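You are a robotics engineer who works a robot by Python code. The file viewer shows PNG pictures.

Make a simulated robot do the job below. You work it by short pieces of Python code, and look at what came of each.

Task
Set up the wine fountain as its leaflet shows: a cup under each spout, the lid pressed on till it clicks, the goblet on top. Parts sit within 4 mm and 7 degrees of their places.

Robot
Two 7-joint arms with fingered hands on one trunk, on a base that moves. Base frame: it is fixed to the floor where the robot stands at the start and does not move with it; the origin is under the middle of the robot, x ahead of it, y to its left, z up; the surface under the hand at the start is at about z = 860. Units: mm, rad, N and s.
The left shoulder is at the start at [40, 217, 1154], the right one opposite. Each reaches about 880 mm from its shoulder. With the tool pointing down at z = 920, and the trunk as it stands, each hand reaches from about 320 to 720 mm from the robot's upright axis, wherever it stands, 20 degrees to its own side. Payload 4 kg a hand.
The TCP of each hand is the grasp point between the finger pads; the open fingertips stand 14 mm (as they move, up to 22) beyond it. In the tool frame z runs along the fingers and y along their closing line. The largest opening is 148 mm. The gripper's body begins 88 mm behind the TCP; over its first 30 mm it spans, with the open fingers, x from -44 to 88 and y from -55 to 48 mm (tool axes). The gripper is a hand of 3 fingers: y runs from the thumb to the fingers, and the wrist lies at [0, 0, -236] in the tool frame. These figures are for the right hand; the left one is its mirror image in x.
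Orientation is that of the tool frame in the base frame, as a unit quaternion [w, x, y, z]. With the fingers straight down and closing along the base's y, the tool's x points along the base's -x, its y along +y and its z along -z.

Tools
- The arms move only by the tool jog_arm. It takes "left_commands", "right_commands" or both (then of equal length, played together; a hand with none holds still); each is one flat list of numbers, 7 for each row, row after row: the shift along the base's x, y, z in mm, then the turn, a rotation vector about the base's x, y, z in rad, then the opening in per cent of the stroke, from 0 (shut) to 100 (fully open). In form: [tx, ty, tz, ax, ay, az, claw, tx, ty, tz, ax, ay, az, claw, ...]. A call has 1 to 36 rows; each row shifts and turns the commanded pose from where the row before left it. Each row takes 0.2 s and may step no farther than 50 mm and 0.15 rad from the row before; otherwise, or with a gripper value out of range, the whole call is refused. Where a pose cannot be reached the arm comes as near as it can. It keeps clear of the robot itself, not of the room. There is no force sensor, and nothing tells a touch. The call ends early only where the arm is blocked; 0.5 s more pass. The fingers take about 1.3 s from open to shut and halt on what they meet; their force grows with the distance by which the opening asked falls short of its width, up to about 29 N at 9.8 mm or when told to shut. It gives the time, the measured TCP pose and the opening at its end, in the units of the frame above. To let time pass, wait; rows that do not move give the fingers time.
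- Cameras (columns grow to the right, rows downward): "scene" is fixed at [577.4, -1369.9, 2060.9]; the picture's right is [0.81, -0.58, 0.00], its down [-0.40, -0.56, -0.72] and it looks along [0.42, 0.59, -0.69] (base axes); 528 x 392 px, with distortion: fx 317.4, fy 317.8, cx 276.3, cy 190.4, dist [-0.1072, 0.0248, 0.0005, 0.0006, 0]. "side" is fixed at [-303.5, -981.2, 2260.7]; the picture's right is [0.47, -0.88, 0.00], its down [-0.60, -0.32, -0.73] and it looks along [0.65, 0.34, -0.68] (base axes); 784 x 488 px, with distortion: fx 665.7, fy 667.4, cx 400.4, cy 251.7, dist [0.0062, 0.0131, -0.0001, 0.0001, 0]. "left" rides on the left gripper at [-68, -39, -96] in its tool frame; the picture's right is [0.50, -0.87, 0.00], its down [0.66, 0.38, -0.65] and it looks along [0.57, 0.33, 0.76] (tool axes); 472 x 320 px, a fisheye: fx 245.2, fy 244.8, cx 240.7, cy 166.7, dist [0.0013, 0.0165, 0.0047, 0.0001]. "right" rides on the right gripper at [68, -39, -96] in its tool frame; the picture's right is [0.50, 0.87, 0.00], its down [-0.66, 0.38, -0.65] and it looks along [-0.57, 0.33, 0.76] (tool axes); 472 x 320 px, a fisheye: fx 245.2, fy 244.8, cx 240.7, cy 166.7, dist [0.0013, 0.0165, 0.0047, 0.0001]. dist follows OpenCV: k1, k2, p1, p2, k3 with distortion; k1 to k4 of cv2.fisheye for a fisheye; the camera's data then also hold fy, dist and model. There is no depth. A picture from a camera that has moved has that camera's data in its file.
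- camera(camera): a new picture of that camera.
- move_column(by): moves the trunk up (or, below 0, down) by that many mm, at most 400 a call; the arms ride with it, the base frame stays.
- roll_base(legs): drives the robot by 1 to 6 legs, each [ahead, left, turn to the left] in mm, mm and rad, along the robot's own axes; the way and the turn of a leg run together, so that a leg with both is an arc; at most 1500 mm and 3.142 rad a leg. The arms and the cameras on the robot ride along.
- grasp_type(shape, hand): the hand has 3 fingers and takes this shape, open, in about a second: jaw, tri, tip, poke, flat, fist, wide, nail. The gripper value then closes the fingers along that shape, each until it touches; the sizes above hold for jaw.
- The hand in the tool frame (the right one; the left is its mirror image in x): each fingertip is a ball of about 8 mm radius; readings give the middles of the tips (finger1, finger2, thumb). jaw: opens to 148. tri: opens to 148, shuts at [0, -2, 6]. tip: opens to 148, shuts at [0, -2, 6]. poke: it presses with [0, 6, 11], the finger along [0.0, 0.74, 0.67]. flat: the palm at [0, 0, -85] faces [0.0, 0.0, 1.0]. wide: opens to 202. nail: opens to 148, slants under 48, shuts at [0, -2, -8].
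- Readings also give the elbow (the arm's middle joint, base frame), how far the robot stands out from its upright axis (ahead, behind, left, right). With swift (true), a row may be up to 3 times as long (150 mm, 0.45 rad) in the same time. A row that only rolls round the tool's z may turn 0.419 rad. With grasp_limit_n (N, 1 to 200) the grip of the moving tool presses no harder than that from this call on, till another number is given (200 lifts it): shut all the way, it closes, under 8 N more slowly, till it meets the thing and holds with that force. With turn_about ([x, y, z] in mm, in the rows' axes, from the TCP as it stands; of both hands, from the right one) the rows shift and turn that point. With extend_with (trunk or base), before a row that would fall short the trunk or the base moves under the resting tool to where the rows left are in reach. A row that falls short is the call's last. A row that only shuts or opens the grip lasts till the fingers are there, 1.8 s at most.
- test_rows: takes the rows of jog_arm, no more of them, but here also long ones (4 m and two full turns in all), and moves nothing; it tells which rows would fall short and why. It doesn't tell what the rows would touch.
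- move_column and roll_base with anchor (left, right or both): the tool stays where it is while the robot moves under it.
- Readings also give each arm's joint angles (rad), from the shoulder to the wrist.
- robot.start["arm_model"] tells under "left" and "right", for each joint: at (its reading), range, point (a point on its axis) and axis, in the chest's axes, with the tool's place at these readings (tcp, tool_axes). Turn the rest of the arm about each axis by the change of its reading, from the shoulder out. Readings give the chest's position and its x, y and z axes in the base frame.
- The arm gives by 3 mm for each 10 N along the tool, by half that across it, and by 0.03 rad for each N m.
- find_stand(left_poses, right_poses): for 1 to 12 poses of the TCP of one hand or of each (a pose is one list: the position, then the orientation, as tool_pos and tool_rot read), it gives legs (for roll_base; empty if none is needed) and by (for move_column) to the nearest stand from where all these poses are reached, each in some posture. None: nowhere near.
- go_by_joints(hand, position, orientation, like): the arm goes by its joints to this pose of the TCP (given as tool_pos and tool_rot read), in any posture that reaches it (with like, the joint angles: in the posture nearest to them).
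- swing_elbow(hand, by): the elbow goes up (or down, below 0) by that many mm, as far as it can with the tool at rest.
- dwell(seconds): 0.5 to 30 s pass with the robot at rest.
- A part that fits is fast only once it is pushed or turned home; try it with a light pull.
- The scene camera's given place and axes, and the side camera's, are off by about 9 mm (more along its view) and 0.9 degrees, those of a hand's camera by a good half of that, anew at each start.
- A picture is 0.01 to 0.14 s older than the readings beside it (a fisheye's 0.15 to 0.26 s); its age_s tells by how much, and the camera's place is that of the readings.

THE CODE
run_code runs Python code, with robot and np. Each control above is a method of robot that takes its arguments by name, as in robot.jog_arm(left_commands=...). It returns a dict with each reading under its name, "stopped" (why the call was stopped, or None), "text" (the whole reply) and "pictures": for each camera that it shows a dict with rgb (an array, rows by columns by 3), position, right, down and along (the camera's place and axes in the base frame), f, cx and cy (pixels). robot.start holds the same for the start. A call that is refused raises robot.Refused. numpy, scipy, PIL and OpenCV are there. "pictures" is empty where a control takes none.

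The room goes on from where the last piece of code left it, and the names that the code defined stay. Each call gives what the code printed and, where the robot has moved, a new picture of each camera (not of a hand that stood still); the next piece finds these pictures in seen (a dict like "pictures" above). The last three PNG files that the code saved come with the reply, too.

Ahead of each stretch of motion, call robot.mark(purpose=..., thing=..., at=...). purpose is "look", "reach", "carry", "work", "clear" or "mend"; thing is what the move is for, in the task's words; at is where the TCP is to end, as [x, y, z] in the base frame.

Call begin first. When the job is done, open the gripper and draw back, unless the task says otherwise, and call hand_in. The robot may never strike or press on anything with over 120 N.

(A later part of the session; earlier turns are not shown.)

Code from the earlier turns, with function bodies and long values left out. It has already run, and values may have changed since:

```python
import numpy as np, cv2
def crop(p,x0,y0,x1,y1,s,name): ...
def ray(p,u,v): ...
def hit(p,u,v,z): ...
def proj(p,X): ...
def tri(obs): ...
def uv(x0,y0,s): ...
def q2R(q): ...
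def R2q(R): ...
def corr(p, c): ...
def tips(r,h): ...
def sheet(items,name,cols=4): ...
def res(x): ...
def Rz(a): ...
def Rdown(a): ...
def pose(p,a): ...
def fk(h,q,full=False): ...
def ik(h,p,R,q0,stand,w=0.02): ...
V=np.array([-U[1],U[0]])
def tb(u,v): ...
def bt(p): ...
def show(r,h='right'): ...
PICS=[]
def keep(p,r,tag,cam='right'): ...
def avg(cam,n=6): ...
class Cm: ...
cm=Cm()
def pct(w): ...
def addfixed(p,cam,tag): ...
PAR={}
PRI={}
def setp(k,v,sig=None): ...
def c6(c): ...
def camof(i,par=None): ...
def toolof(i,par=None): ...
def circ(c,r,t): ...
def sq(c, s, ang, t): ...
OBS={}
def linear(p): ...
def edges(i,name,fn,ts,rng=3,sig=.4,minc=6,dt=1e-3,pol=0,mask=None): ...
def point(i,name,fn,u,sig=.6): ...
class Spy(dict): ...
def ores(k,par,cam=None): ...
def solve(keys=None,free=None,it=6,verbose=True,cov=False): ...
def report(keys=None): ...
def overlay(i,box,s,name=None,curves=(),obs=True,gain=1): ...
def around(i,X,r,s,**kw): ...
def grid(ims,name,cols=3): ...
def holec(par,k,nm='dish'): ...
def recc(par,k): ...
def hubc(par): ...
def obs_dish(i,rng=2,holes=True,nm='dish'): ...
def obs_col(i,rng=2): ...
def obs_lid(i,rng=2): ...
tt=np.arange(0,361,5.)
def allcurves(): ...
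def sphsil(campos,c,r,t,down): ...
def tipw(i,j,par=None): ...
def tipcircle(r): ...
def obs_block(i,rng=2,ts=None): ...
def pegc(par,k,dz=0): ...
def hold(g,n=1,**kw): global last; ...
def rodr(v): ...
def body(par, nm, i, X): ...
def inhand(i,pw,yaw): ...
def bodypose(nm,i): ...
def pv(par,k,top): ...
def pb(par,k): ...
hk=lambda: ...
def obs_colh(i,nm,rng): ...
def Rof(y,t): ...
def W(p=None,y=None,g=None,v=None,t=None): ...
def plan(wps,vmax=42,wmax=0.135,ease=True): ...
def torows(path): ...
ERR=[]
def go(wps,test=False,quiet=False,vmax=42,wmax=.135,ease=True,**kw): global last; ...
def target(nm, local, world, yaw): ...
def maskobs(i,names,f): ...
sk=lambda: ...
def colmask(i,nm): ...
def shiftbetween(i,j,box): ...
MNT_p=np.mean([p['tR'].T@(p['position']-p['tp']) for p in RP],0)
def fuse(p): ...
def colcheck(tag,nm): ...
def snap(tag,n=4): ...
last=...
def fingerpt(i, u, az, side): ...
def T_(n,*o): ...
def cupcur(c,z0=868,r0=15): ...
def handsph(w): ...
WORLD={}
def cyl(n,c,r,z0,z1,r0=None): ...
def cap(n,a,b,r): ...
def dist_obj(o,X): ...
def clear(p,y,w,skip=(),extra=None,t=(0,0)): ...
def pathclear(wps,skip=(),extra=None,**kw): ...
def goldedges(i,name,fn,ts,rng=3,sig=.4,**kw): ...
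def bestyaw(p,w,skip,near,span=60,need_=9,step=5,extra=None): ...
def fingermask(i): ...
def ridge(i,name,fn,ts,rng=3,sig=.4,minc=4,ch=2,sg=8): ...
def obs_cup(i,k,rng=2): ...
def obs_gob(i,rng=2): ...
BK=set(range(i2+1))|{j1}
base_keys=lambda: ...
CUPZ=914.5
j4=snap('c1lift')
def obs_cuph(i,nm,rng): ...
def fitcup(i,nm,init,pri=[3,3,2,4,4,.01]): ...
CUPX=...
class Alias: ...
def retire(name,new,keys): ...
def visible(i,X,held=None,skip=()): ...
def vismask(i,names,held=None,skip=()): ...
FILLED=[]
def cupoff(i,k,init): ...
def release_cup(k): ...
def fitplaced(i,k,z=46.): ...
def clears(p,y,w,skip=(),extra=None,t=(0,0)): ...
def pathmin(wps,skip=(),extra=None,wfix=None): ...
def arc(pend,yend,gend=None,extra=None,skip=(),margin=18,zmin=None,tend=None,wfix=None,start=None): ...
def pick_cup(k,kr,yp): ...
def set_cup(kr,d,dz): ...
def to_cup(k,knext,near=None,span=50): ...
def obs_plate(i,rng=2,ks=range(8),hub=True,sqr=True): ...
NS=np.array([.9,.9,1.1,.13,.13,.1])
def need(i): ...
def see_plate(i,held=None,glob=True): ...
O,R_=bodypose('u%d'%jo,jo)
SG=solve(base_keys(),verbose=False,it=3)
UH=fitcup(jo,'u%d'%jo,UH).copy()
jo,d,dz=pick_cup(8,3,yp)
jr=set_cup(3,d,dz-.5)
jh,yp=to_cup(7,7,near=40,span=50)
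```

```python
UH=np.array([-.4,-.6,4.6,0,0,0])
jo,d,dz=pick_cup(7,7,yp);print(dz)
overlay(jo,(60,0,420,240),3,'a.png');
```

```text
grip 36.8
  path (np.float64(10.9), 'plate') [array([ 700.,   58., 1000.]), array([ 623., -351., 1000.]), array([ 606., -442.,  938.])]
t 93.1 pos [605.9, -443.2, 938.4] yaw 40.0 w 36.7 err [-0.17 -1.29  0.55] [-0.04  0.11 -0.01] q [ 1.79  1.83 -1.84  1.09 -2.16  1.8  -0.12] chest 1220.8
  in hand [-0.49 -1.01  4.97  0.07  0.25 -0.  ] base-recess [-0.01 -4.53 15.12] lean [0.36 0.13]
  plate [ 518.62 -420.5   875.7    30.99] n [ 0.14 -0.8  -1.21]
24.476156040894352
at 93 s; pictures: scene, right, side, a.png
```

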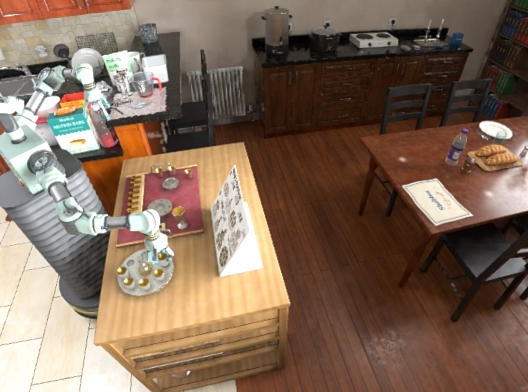

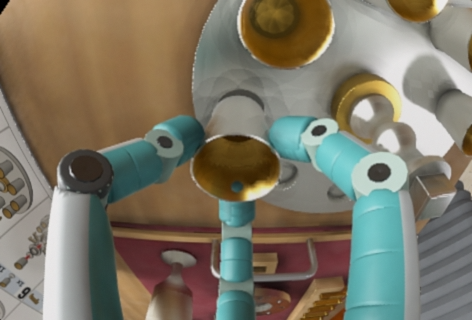

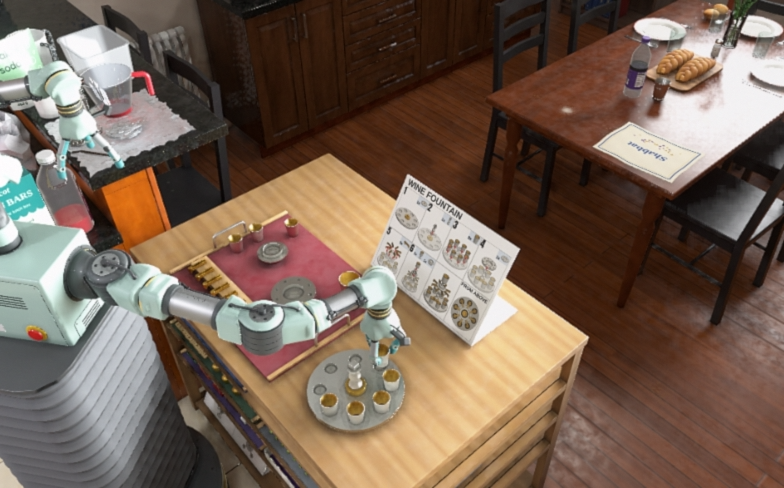

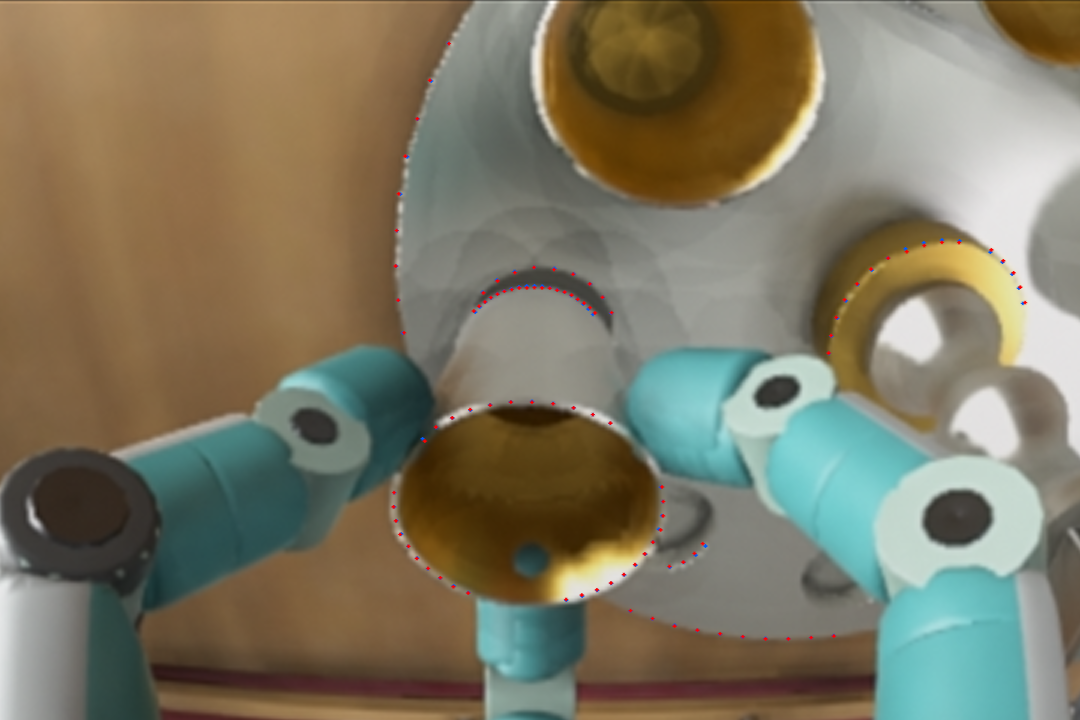

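```python
print(PICS[jo]['raw'][0]-PICS[jo]['tR']@MNT_p,PICS[jo]['raw'][2],cm.p)
jr=set_cup(7,d*[1,.85,1],dz-.7)
for k in (4,5,6): print(k,[int(clear([*PAR['c%d'%k],CUPZ],y,55,skip=['c%d'%k])[0]) for y in range(-60,120,10)])
jh,yp=to_cup(4,2,near=10,span=40)
grid([around(jr,PAR['p7'],70,4),around(jh,[*PAR['c4'],917],70,4)],'a.png',2)
```

```text
[ 605.39 -446.31  939.94] [ 605.9 -443.2  938.4] [ 606.07 -441.91  937.85]
t 94.4 pos [606.1, -440.3, 913.8] yaw 40.0 w 36.5 err [ 0.02 -2.24 -0.28] [-0.04  0.11 -0.01] q [ 1.82  1.83 -1.95  1.1  -2.09  1.7  -0.06] chest 1220.8
  placed 7 rim-recess [ 0.89 -0.35 42.03] n 34
4 [33, 37, 34, 30, 29, 30, 34, 33, 30, 28, 28, 30, 33, 37, 34, 30, 29, 30]
5 [-13, -10, -6, -1, 4, 5, 1, 0, 1, 4, 0, -6, -13, -10, -6, -1, 4, 5]
6 [-12, -9, -5, 0, 4, -1, -6, -9, -12, -14, -14, -14, -12, -9, -5, 0, 4, -1]
  yaw pick 22.5 28.926225052885233 place 5.0 13.51966412482813
  path (np.float64(13.9), 'p7') [array([ 661., -356., 1010.]), array([ 885.,  -21., 1010.]), array([935.,  54., 950.])]
t 100.1 pos [935.7, 50.1, 951.2] yaw 22.5 w 56.8 err [ 0.84 -3.96  1.2 ] [-0.04  0.22  0.1 ] q [ 1.52  0.67 -1.61  0.81 -2.12  1.8   1.06] chest 1226.1
  cup [935.55  52.52] moved [ 0.69 -1.54] n 36 res 0.2604595489805372
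at 100 s; pictures: scene, right, side, a.png
```

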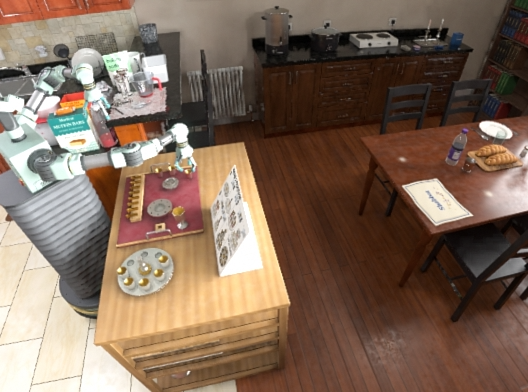

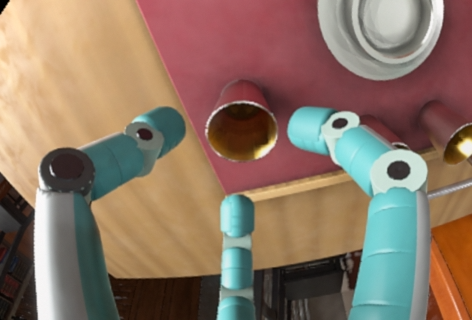

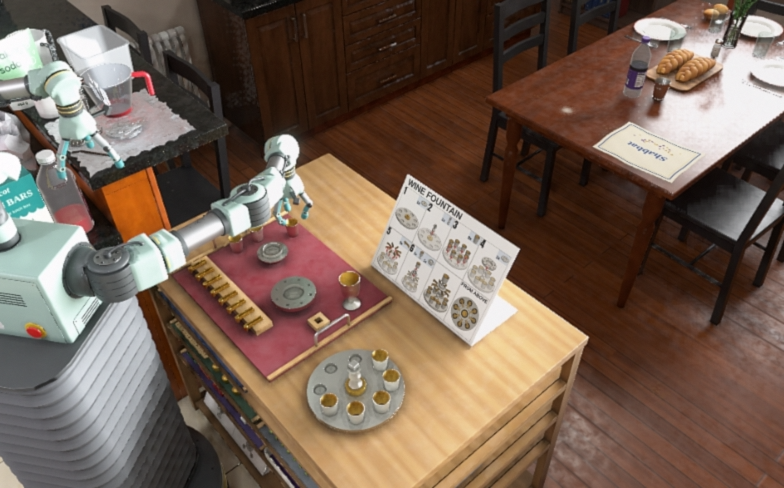

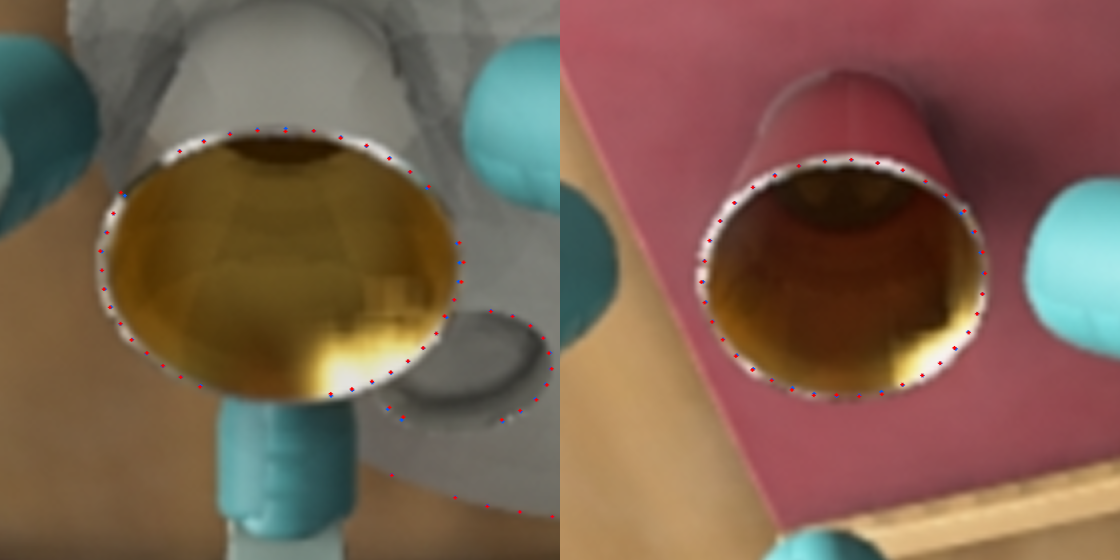

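```python
def anchor(i,f=.6):
    e=toolof(i)[0]-cm.p;cm.p=cm.p+f*e;return e
print(np.array(ERR[-12:]))
anchor(jh,.6)
jo,d,dz=pick_cup(4,2,yp);print(dz)
overlay(jo,(60,0,420,240),3,'a.png');
```

```text
[[ 0.74 -1.4  -0.13]
 [-0.04 -1.09  1.2 ]
 [-0.17 -1.79  1.3 ]
 [-0.1  -2.14  1.39]
 [ 0.36 -0.76  0.1 ]
 [ 0.16 -1.16  1.  ]
 [-0.14 -1.22  0.1 ]
 [ 0.39 -1.68 -0.3 ]
 [-0.17 -1.29  0.55]
 [ 0.02 -2.24 -0.28]
 [-0.08 -2.24 -0.08]
 [ 0.84 -3.96  1.2 ]]
  grip 36.9
  path (np.float64(11.1), 'plate') [array([ 867.,   -4., 1000.]), array([ 543., -283., 1000.]), array([ 473., -343.,  938.])]
t 108.6 pos [474.0, -343.3, 938.2] yaw 5.0 w 36.9 err [ 1.28 -0.41  0.1 ] [-0.11 -0.    0.27] q [ 1.68  2.29 -1.74  1.88 -2.24  1.82  0.81] chest 1222.3
  in hand [-0.71 -0.43  5.39  0.69  0.13  0.  ] base-recess [-0.91  0.3  15.71] lean [ 0.16 -0.49]
  plate [ 518.78 -420.5   875.81   30.92] n [-0.95 -0.71 -0.45]
24.925443043858877
at 109 s; pictures: scene, right, side, a.png
```

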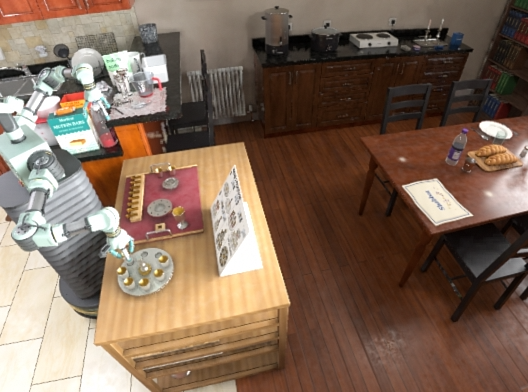

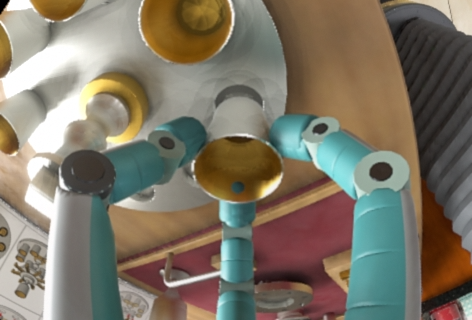

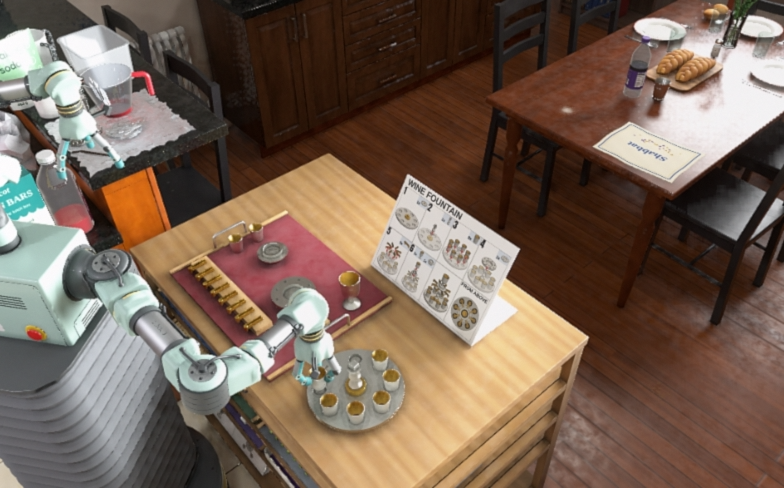

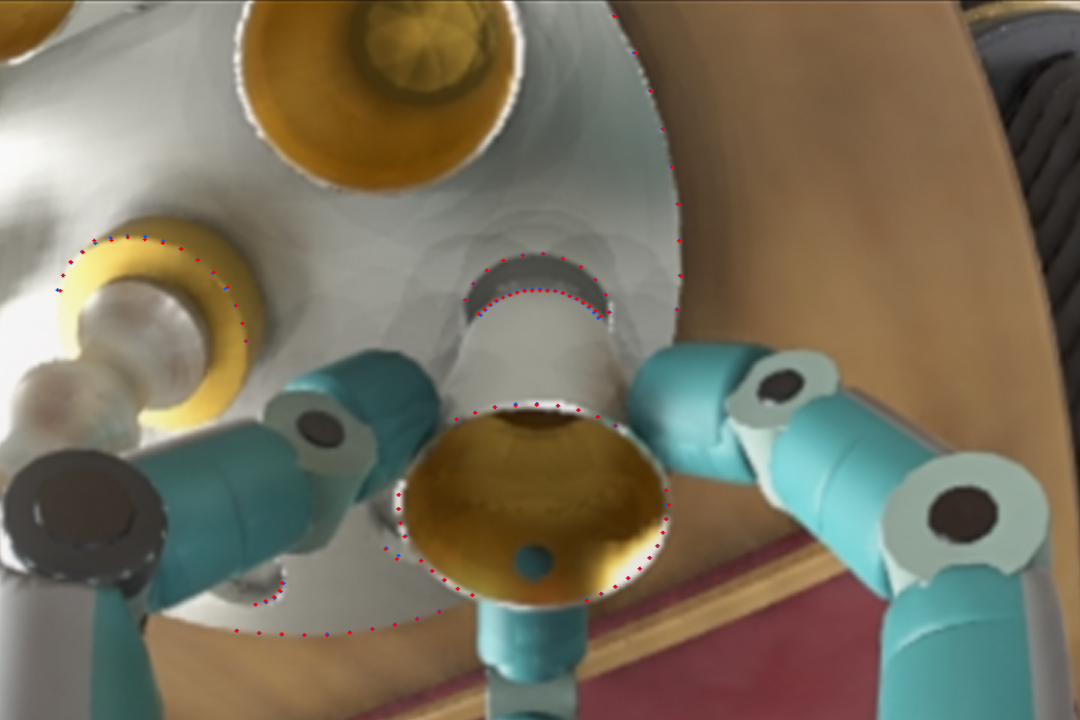

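```python
jr=set_cup(2,d,dz-.3)
for k in (5,6):
    for z,w in ((CUPZ,55),(CUPZ+2,54)):
        print(k,z,[(y,round(clear([*PAR['c%d'%k],z],y,w,skip=['c%d'%k])[0]),clear([*PAR['c%d'%k],z],y,w,skip=['c%d'%k])[1]) for y in range(-30,45,5)])
print([(y,round(clear([*PAR['c6'],CUPZ],y,55,skip=['c6','c5'])[0])) for y in range(-60,60,5)])
print([(y,round(clear([*PAR['c5'],CUPZ],y,55,skip=['c6','c5'])[0])) for y in range(-60,60,5)])
for kk in (0,1): print(kk,[(y,round(clear([*recc(PAR,kk)[:2],914],y,52)[0])) for y in range(-60,60,5)])
around(jr,PAR['p2'],70,4,name='a.png');
```

```text
t 109.9 pos [472.0, -342.8, 913.5] yaw 5.0 w 37.5 err [-1.63  0.39  0.02] [-0.11 -0.    0.27] q [ 1.72  2.29 -1.82  1.87 -2.25  1.76  0.83] chest 1222.3
  placed 2 rim-recess [-0.11 -0.13 43.06] n 38
5 914.5 [(-30, -1, 'hL'), (-25, 2, 'hL'), (-20, 5, 'hL'), (-15, 8, 'hL'), (-10, 6, 'c6'), (-5, 3, 'c6'), (0, 2, 'c6'), (5, 1, 'c6'), (10, 0, 'c6'), (15, 1, 'c6'), (20, 1, 'c6'), (25, 3, 'c6'), (30, 5, 'c6'), (35, 5, 'hL'), (40, 1, 'hL')]
5 916.5 [(-30, 0, 'hL'), (-25, 2, 'hL'), (-20, 6, 'hL'), (-15, 9, 'hL'), (-10, 7, 'c6'), (-5, 5, 'c6'), (0, 3, 'c6'), (5, 2, 'c6'), (10, 2, 'c6'), (15, 2, 'c6'), (20, 3, 'c6'), (25, 4, 'c6'), (30, 7, 'c6'), (35, 5, 'hL'), (40, 1, 'hL')]
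6 914.5 [(-30, 0, 'hL'), (-25, 3, 'hL'), (-20, 5, 'hL'), (-15, 2, 'hL'), (-10, -1, 'hL'), (-5, -4, 'hL'), (0, -6, 'hL'), (5, -8, 'hL'), (10, -10, 'hL'), (15, -11, 'hL'), (20, -12, 'hL'), (25, -13, 'hL'), (30, -14, 'hL'), (35, -14, 'hL'), (40, -15, 'hL')]
6 916.5 [(-30, 1, 'hL'), (-25, 4, 'hL'), (-20, 6, 'hL'), (-15, 3, 'hL'), (-10, 0, 'hL'), (-5, -3, 'hL'), (0, -5, 'hL'), (5, -7, 'hL'), (10, -8, 'hL'), (15, -10, 'hL'), (20, -11, 'hL'), (25, -12, 'hL'), (30, -12, 'hL'), (35, -12, 'hL'), (40, -13, 'hL')]
[(-60, -12), (-55, -10), (-50, -9), (-45, -8), (-40, -6), (-35, -3), (-30, 0), (-25, 3), (-20, 5), (-15, 2), (-10, -1), (-5, -4), (0, -6), (5, -8), (10, -10), (15, -11), (20, -12), (25, -13), (30, -14), (35, -14), (40, -15), (45, -14), (50, -14), (55, -13)]
[(-60, -13), (-55, -12), (-50, -10), (-45, -9), (-40, -7), (-35, -4), (-30, -1), (-25, 2), (-20, 5), (-15, 8), (-10, 12), (-5, 15), (0, 19), (5, 23), (10, 22), (15, 19), (20, 16), (25, 12), (30, 9), (35, 5), (40, 1), (45, -2), (50, -6), (55, -10)]
0 [(-60, 2), (-55, 3), (-50, 4), (-45, 7), (-40, 10), (-35, 14), (-30, 11), (-25, 8), (-20, 5), (-15, 2), (-10, -1), (-5, -3), (0, -4), (5, -5), (10, -5), (15, -5), (20, -3), (25, -2), (30, 1), (35, 4), (40, 7), (45, 9), (50, 6), (55, 3)]
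1 [(-60, 1), (-55, 4), (-50, 7), (-45, 10), (-40, 14), (-35, 12), (-30, 8), (-25, 5), (-20, 3), (-15, 2), (-10, 3), (-5, 5), (0, 7), (5, 8), (10, 5), (15, 2), (20, -1), (25, -3), (30, -4), (35, -5), (40, -5), (45, -4), (50, -3), (55, -2)]
at 111 s; pictures: scene, right, side, a.png
```

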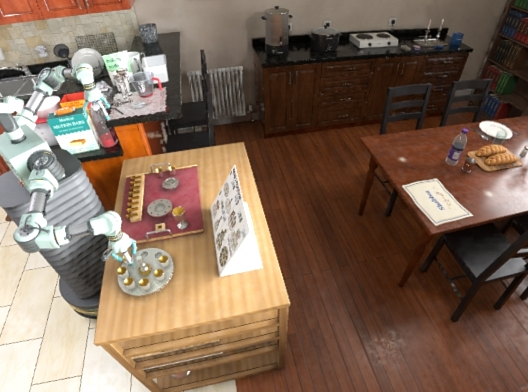

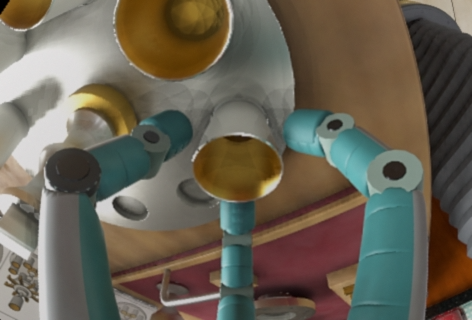

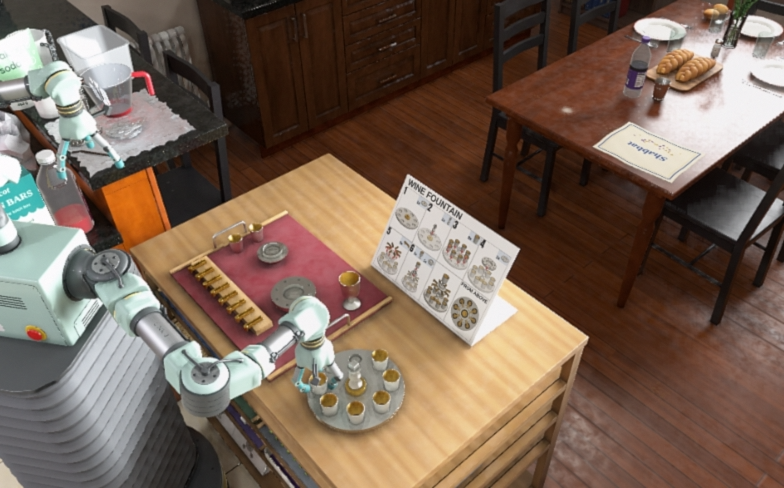

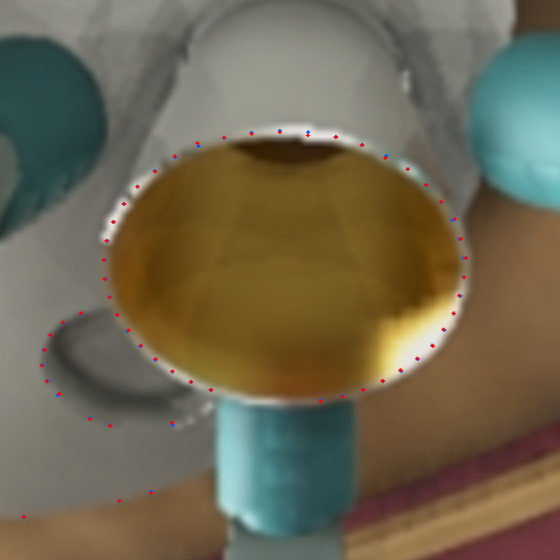

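```python
def to_cup2(k,y):
    c=PAR['c%d'%k].copy();robot.mark(purpose='reach',thing='cup',at=[*map(float,c),CUPZ])
    s0=cm.p+[0,0,30];wp,cc=arc([*c,952],y,pct(56),start=s0);print('  path',cc,[w_['p'].round() for w_ in wp])
    go([W(s0,v=20)]+wp);i=snap('hov%d'%k)
    for rng in (4,1.5):
        obs_cup(i,k,rng);solve([(i,'c%d'%k)],['c%d'%k],verbose=False)
    BK.add(i);print('  cup',PAR['c%d'%k],'moved',PAR['c%d'%k]-c,'n',len(OBS[(i,'c%d'%k)]['ts']),'res',np.abs(ores((i,'c%d'%k),PAR)).mean()*.7);return i
jh=to_cup2(6,-20.6)
overlay(jh,(0,0,472,320),2.5,'a.png',curves=[np.array([[*tb(641,475),921],[*tb(693,475),921],[*tb(745,475),921]])]);
```

```text
path (np.float64(13.1), 'p2') [array([ 480., -332.,  952.]), array([794., 163., 952.])]
t 115.3 pos [793.3, 164.1, 951.8] yaw -20.6 w 55.5 err [-0.84  0.8  -0.2 ] [-0.07  0.25 -0.13] q [ 1.73  0.75 -1.94  1.65 -1.93  1.55  2.65] chest 1224.4
  cup [794.03 163.55] moved [-0.11  0.26] n 36 res 0.17066298164258636
at 115 s; pictures: scene, right, side, a.png
```

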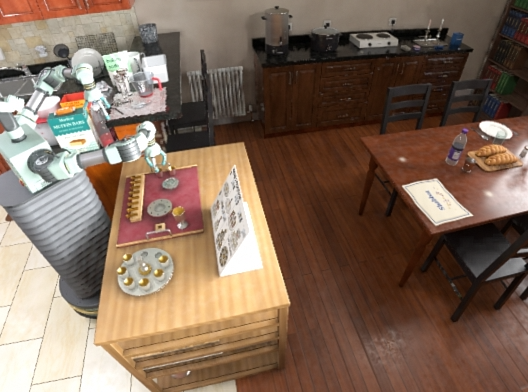

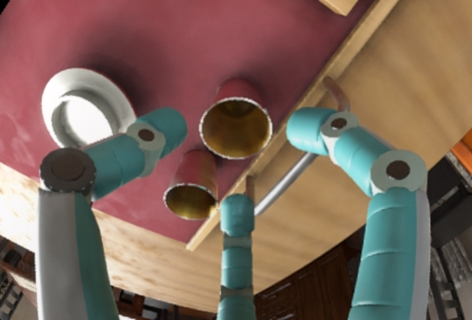

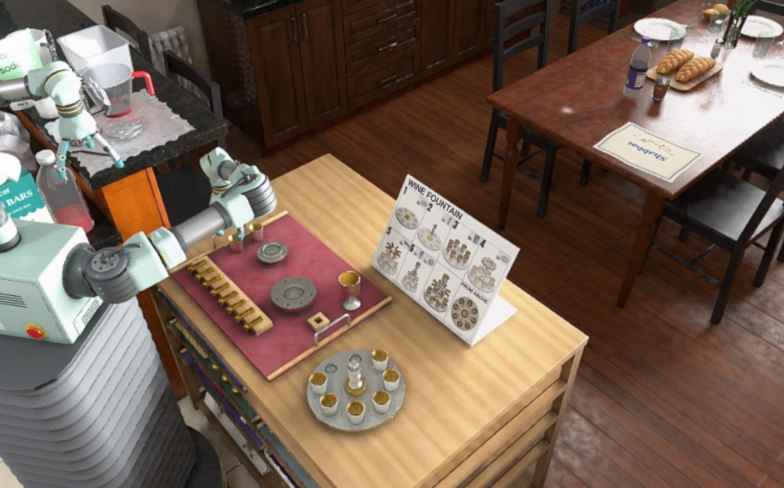

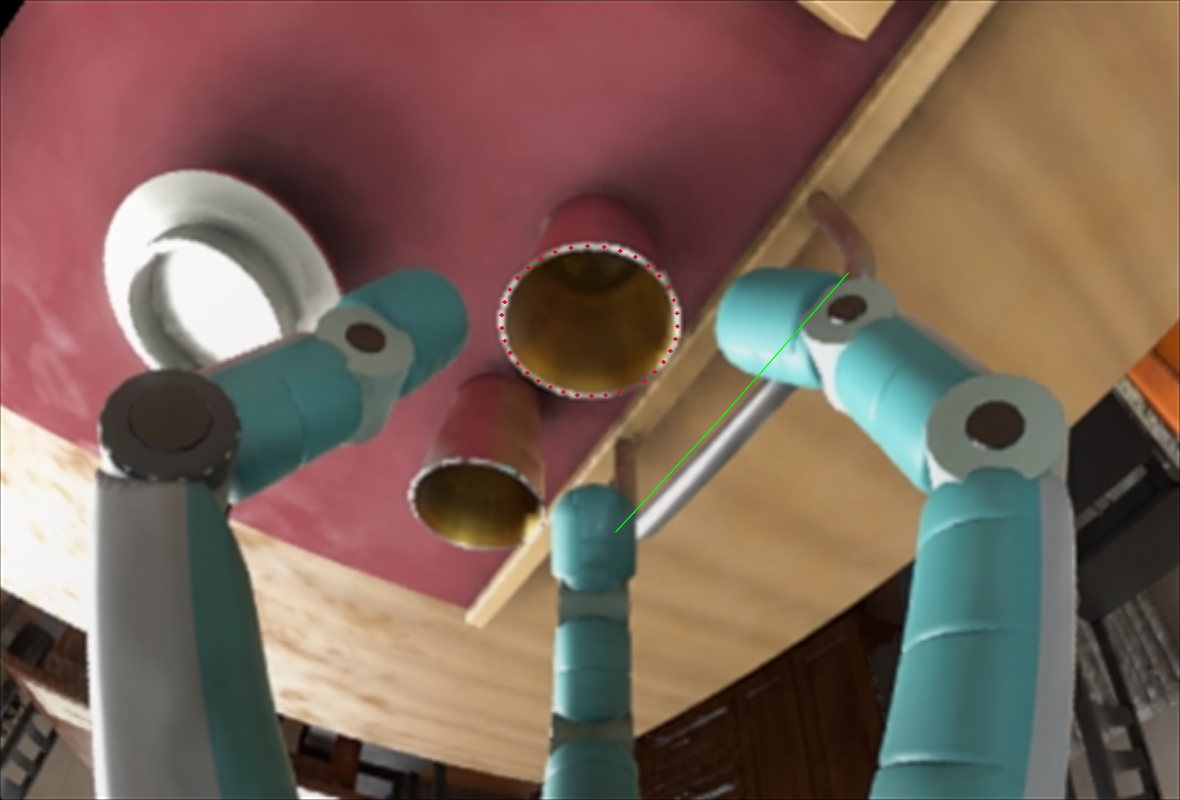

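```python
for n in ('hL','hL641','hL745'):
    o=WORLD[n];WORLD[n]=('cap',o[1]+[*(V*5),0],o[2]+[*(V*5),0],o[3])
jo,d,dz=pick_cup(6,0,-35.);print(dz)
overlay(jo,(60,0,420,240),3,'a.png');
```

```text
grip 37.3
  path (np.float64(11.2), 'plate') [array([ 764.,   78., 1000.]), array([ 628., -288., 1000.]), array([ 597., -374.,  938.])]
t 122.0 pos [595.3, -371.5, 936.6] yaw -35.0 w 38.3 err [-1.2   2.6  -1.61] [ 0.18  0.18 -0.17] q [ 2.05  1.98 -1.93  1.49 -2.42  2.    1.36] chest 1227.1
  in hand [-0.35 -0.66  6.29 -0.17 -0.27 -0.  ] base-recess [-1.16  1.94 14.88] lean [0.02 0.07]
  plate [ 518.93 -420.33  875.83   30.95] n [-0.04 -0.52 -0.04]
24.004115014510035
at 122 s; pictures: scene, right, side, a.png
```

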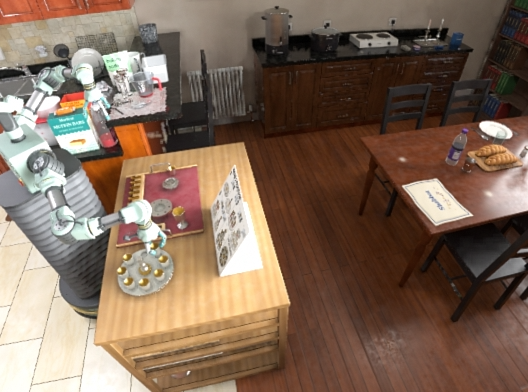

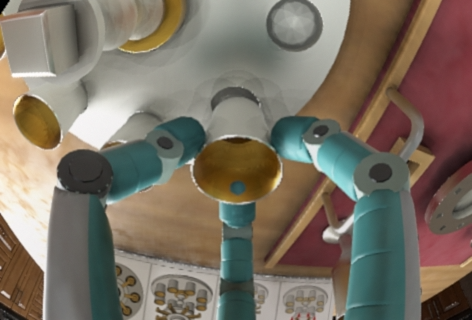

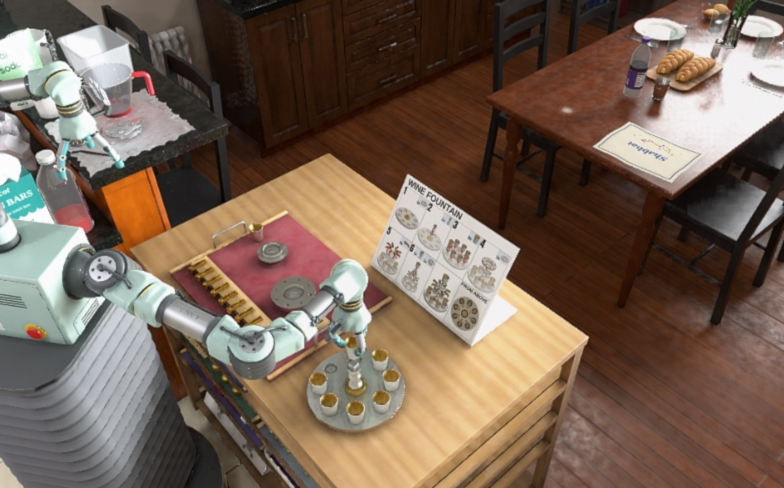

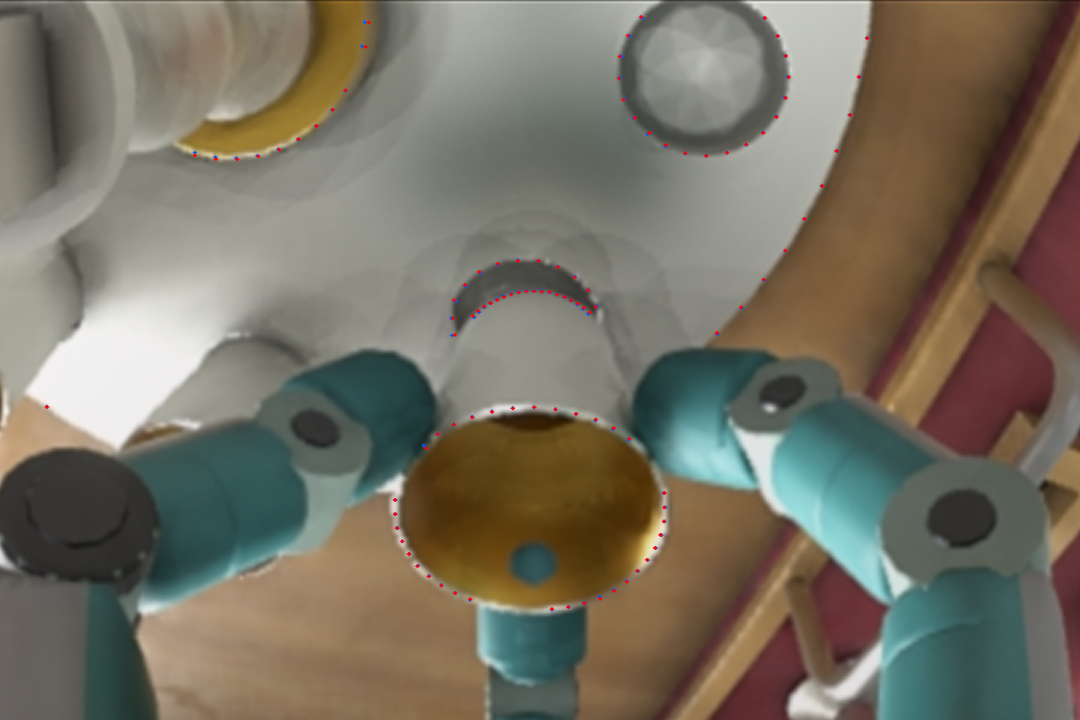

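```python
jr=set_cup(0,d,dz-.3)
print([(y,round(clear([*recc(PAR,1)[:2],914],y,51)[0]),clear([*recc(PAR,1)[:2],914],y,51)[1]) for y in range(-50,30,5)])
jh=to_cup2(5,2.)
grid([around(jr,PAR['p0'],70,4),around(jh,[*PAR['c5'],917],70,4)],'a.png',2)
```

```text
t 123.2 pos [596.2, -375.8, 913.6] yaw -35.0 w 38.3 err [-1.47  0.24 -0.91] [ 0.18  0.18 -0.17] q [ 2.09  1.98 -2.01  1.47 -2.41  1.95  1.38] chest 1222.9
  placed 0 rim-recess [-0.02 -0.57 42.57] n 40
[(-50, -1, 'p0'), (-45, 1, 'p0'), (-40, 4, 'p0'), (-35, 7, 'p0'), (-30, 9, 'col'), (-25, 6, 'col'), (-20, 4, 'col'), (-15, 3, 'col'), (-10, 3, 'col'), (-5, 5, 'col'), (0, 8, 'col'), (5, 8, 'p2'), (10, 5, 'p2'), (15, 2, 'p2'), (20, 0, 'p2'), (25, -2, 'p2')]
  path (np.float64(13.9), 'p0') [array([ 624., -326.,  982.]), array([845.,  98., 982.]), array([865., 138., 952.])]
t 128.7 pos [865.3, 140.2, 950.7] yaw 2.0 w 56.9 err [ 0.02  2.15 -1.3 ] [0.   0.   0.06] q [ 1.73  0.68 -2.    1.31 -1.81  1.53  1.96] chest 1223.8
  cup [864.51 138.5 ] moved [-0.77  0.45] n 32 res 0.2123745330084583
at 129 s; pictures: scene, right, side, a.png
```

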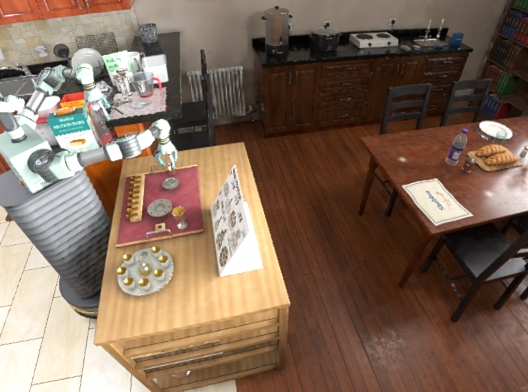

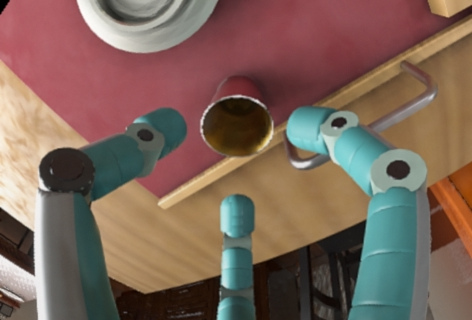

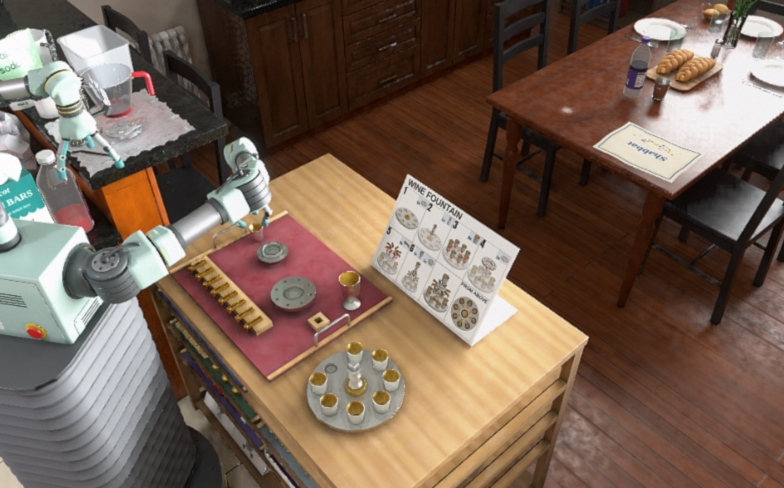

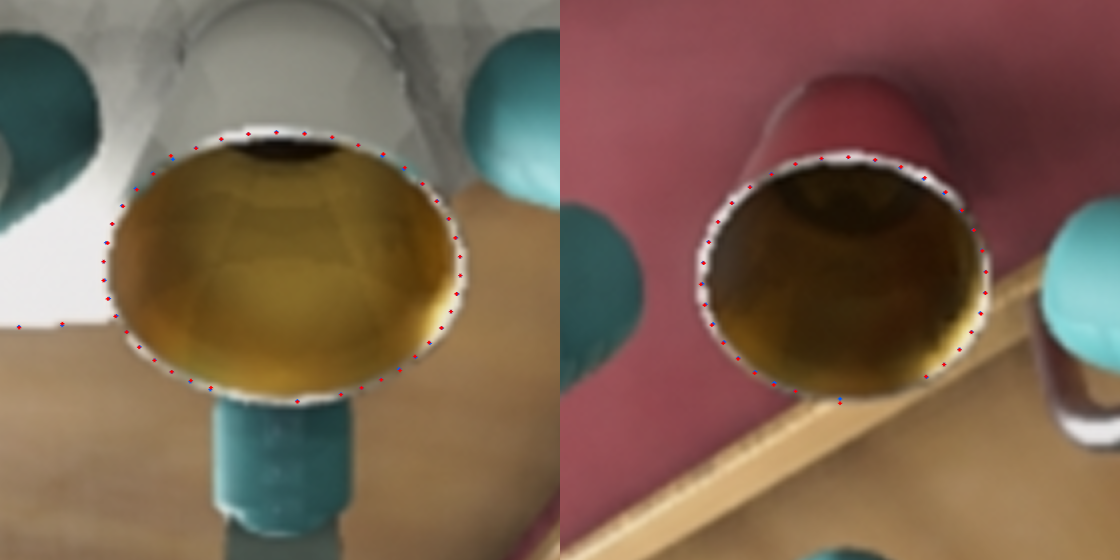

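```python
anchor(jh,.5)
jo,d,dz=pick_cup(5,1,2.5);print(dz)
overlay(jo,(60,0,420,240),3,'a.png');
```

```text
grip 36.6
  path (np.float64(11.2), 'plate') [array([ 814.,   64., 1000.]), array([ 565., -297., 1000.]), array([ 541., -333.,  938.])]
t 135.4 pos [539.1, -330.8, 938.3] yaw 2.5 w 37.9 err [-2.01  1.77  0.07] [ 0.11  0.23 -0.21] q [ 1.95  2.15 -1.84  1.8  -2.45  2.06  0.81] chest 1224.0
  in hand [-0.12 -0.96  5.96 -0.48 -0.19  0.  ] base-recess [-1.55  0.35 15.7 ] lean [0.02 0.45]
  plate [ 518.96 -420.22  875.93   30.97] n [ 0.02 -0.6  -0.79]
24.905063575295912
at 135 s; pictures: scene, right, side, a.png
```

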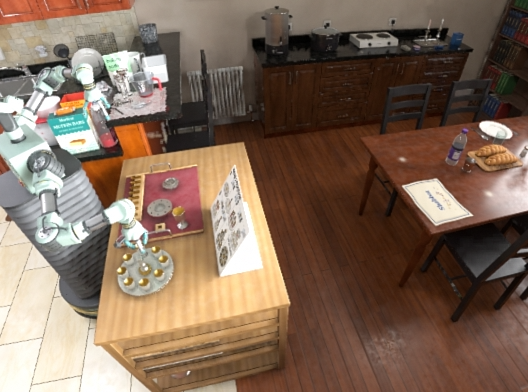

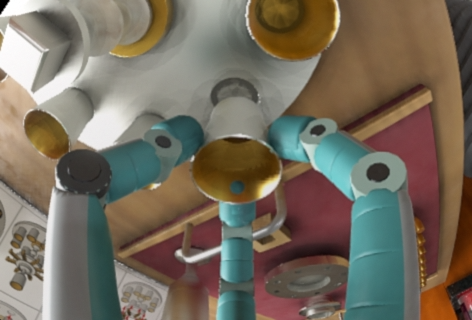

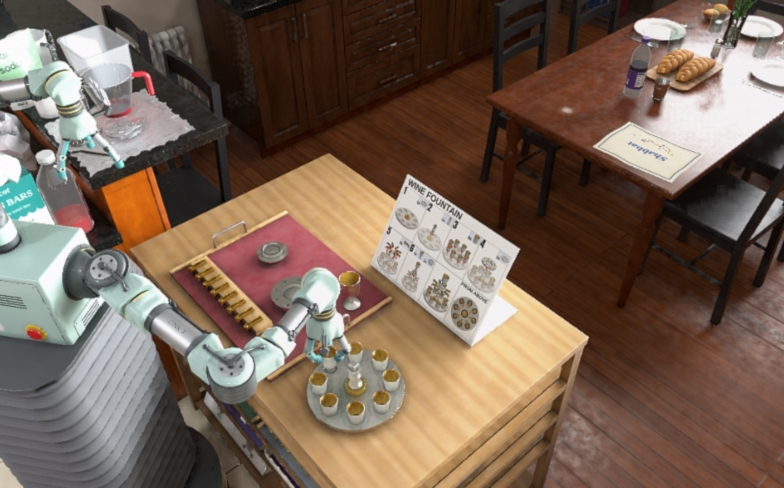

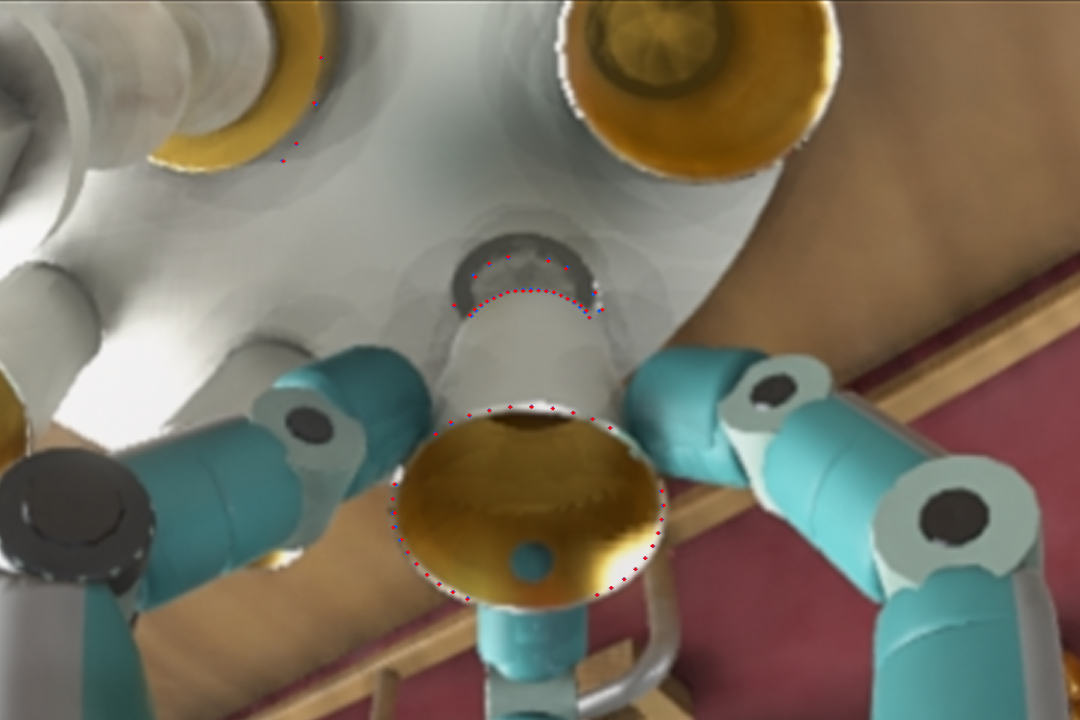

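```python
iS2=addfixed(avg('side',6),'side','side2')
cur=[circ(PAR['plate'],PAR['plateD'][0],tt),circ(hubc(PAR),PAR['plateD'][3],tt)]+[circ(recc(PAR,k)+[0,0,42.8],20.7,tt) for k in range(8)]
grid([around(6,PAR['plate'][:3],62,7,curves=cur[:2],obs=False),around(iS2,PAR['plate'][:3],62,7,curves=cur,obs=False)],'a.png',2)
PAR['n%d'%jo][:]=0
overlay(jo,(0,0,472,320),2.5,'b.png',curves=cur+[circ(recc(PAR,1),17,tt),circ(hubc(PAR)+[0,0,70],17,tt)],obs=False)
print(last['robot x, y, heading'],last['chest position'],last['left_tool_pos'])
```

```text
[218.7, 254.4, 0.3] [217.9, 254.9, 1224.0] [623.4, 455.7, 1216.0]
at 135 s; pictures: a.png, b.png
```

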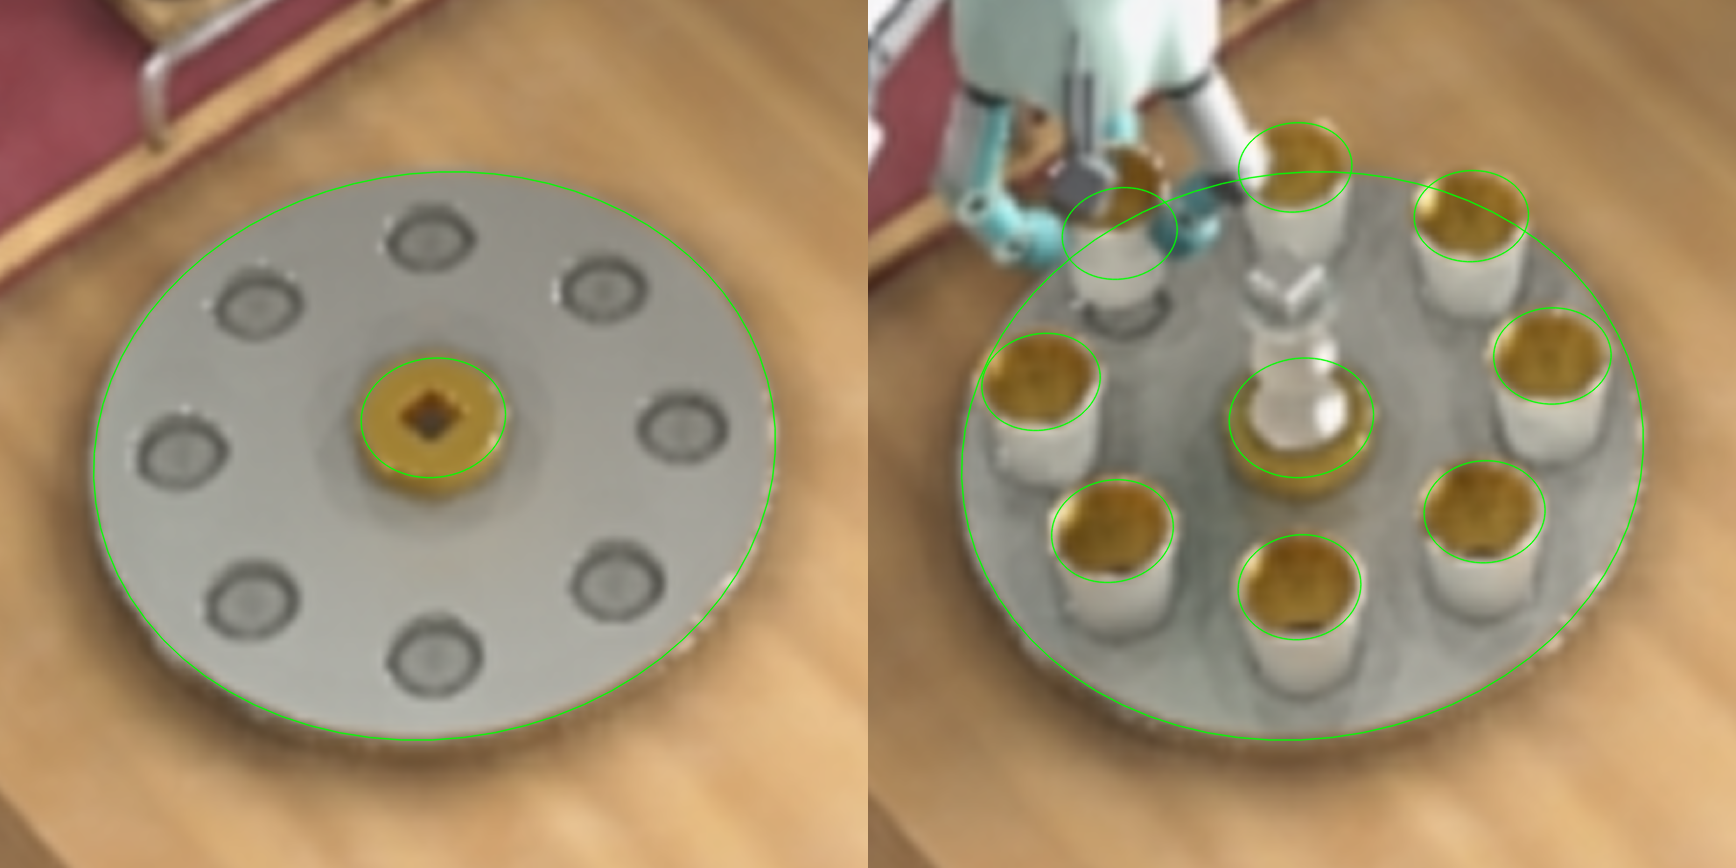

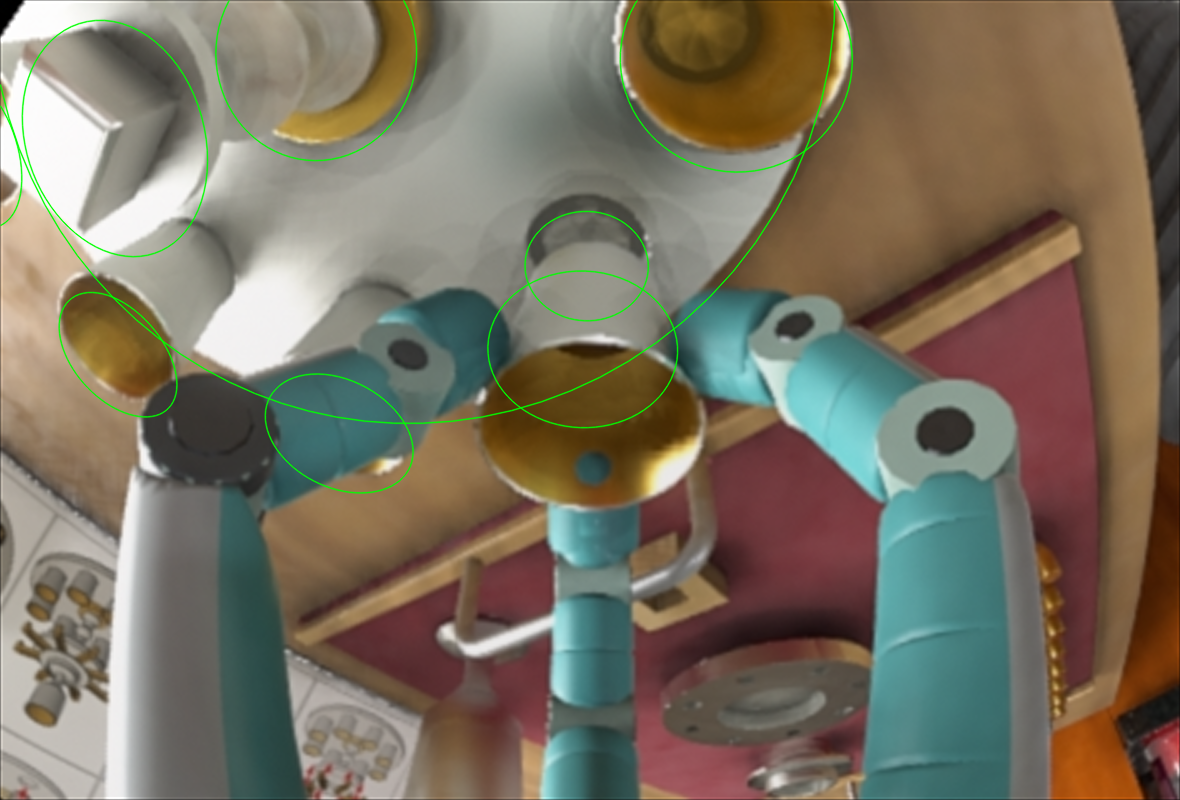

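```python
r=robot.dwell(seconds=.5);last=r;show(r)
for k in [k for k in OBS if k[0]==jo]: del OBS[k]
BK.discard(jo);old=jo;jo=snap('over1b');print(PICS[old]['raw'][0],PICS[jo]['raw'][0],PICS[old]['age_s'],PICS[jo]['age_s'],PICS[old]['along'],PICS[jo]['along'])
overlay(jo,(0,0,472,320),2.5,'b.png',curves=cur+[circ(recc(PAR,1),17,tt),circ(hubc(PAR)+[0,0,70],17,tt)],obs=False);
```

```text
t 135.9 stop None pos [539.5, -330.7, 938.5] yaw,ty,tx [ 2.29  0.23 -0.  ] w 37.9 q [1.951, 2.145, -1.836, 1.801, -2.45, 2.058, 0.812] chest [218.2, 255.1, 1224.0]
[ 474.7 -372.4 1034.6] [ 475.1 -372.  1034.8] 0.216 0.226 [ 0.55  0.35 -0.76] [ 0.55  0.35 -0.76]
at 136 s; pictures: scene, side, b.png
```

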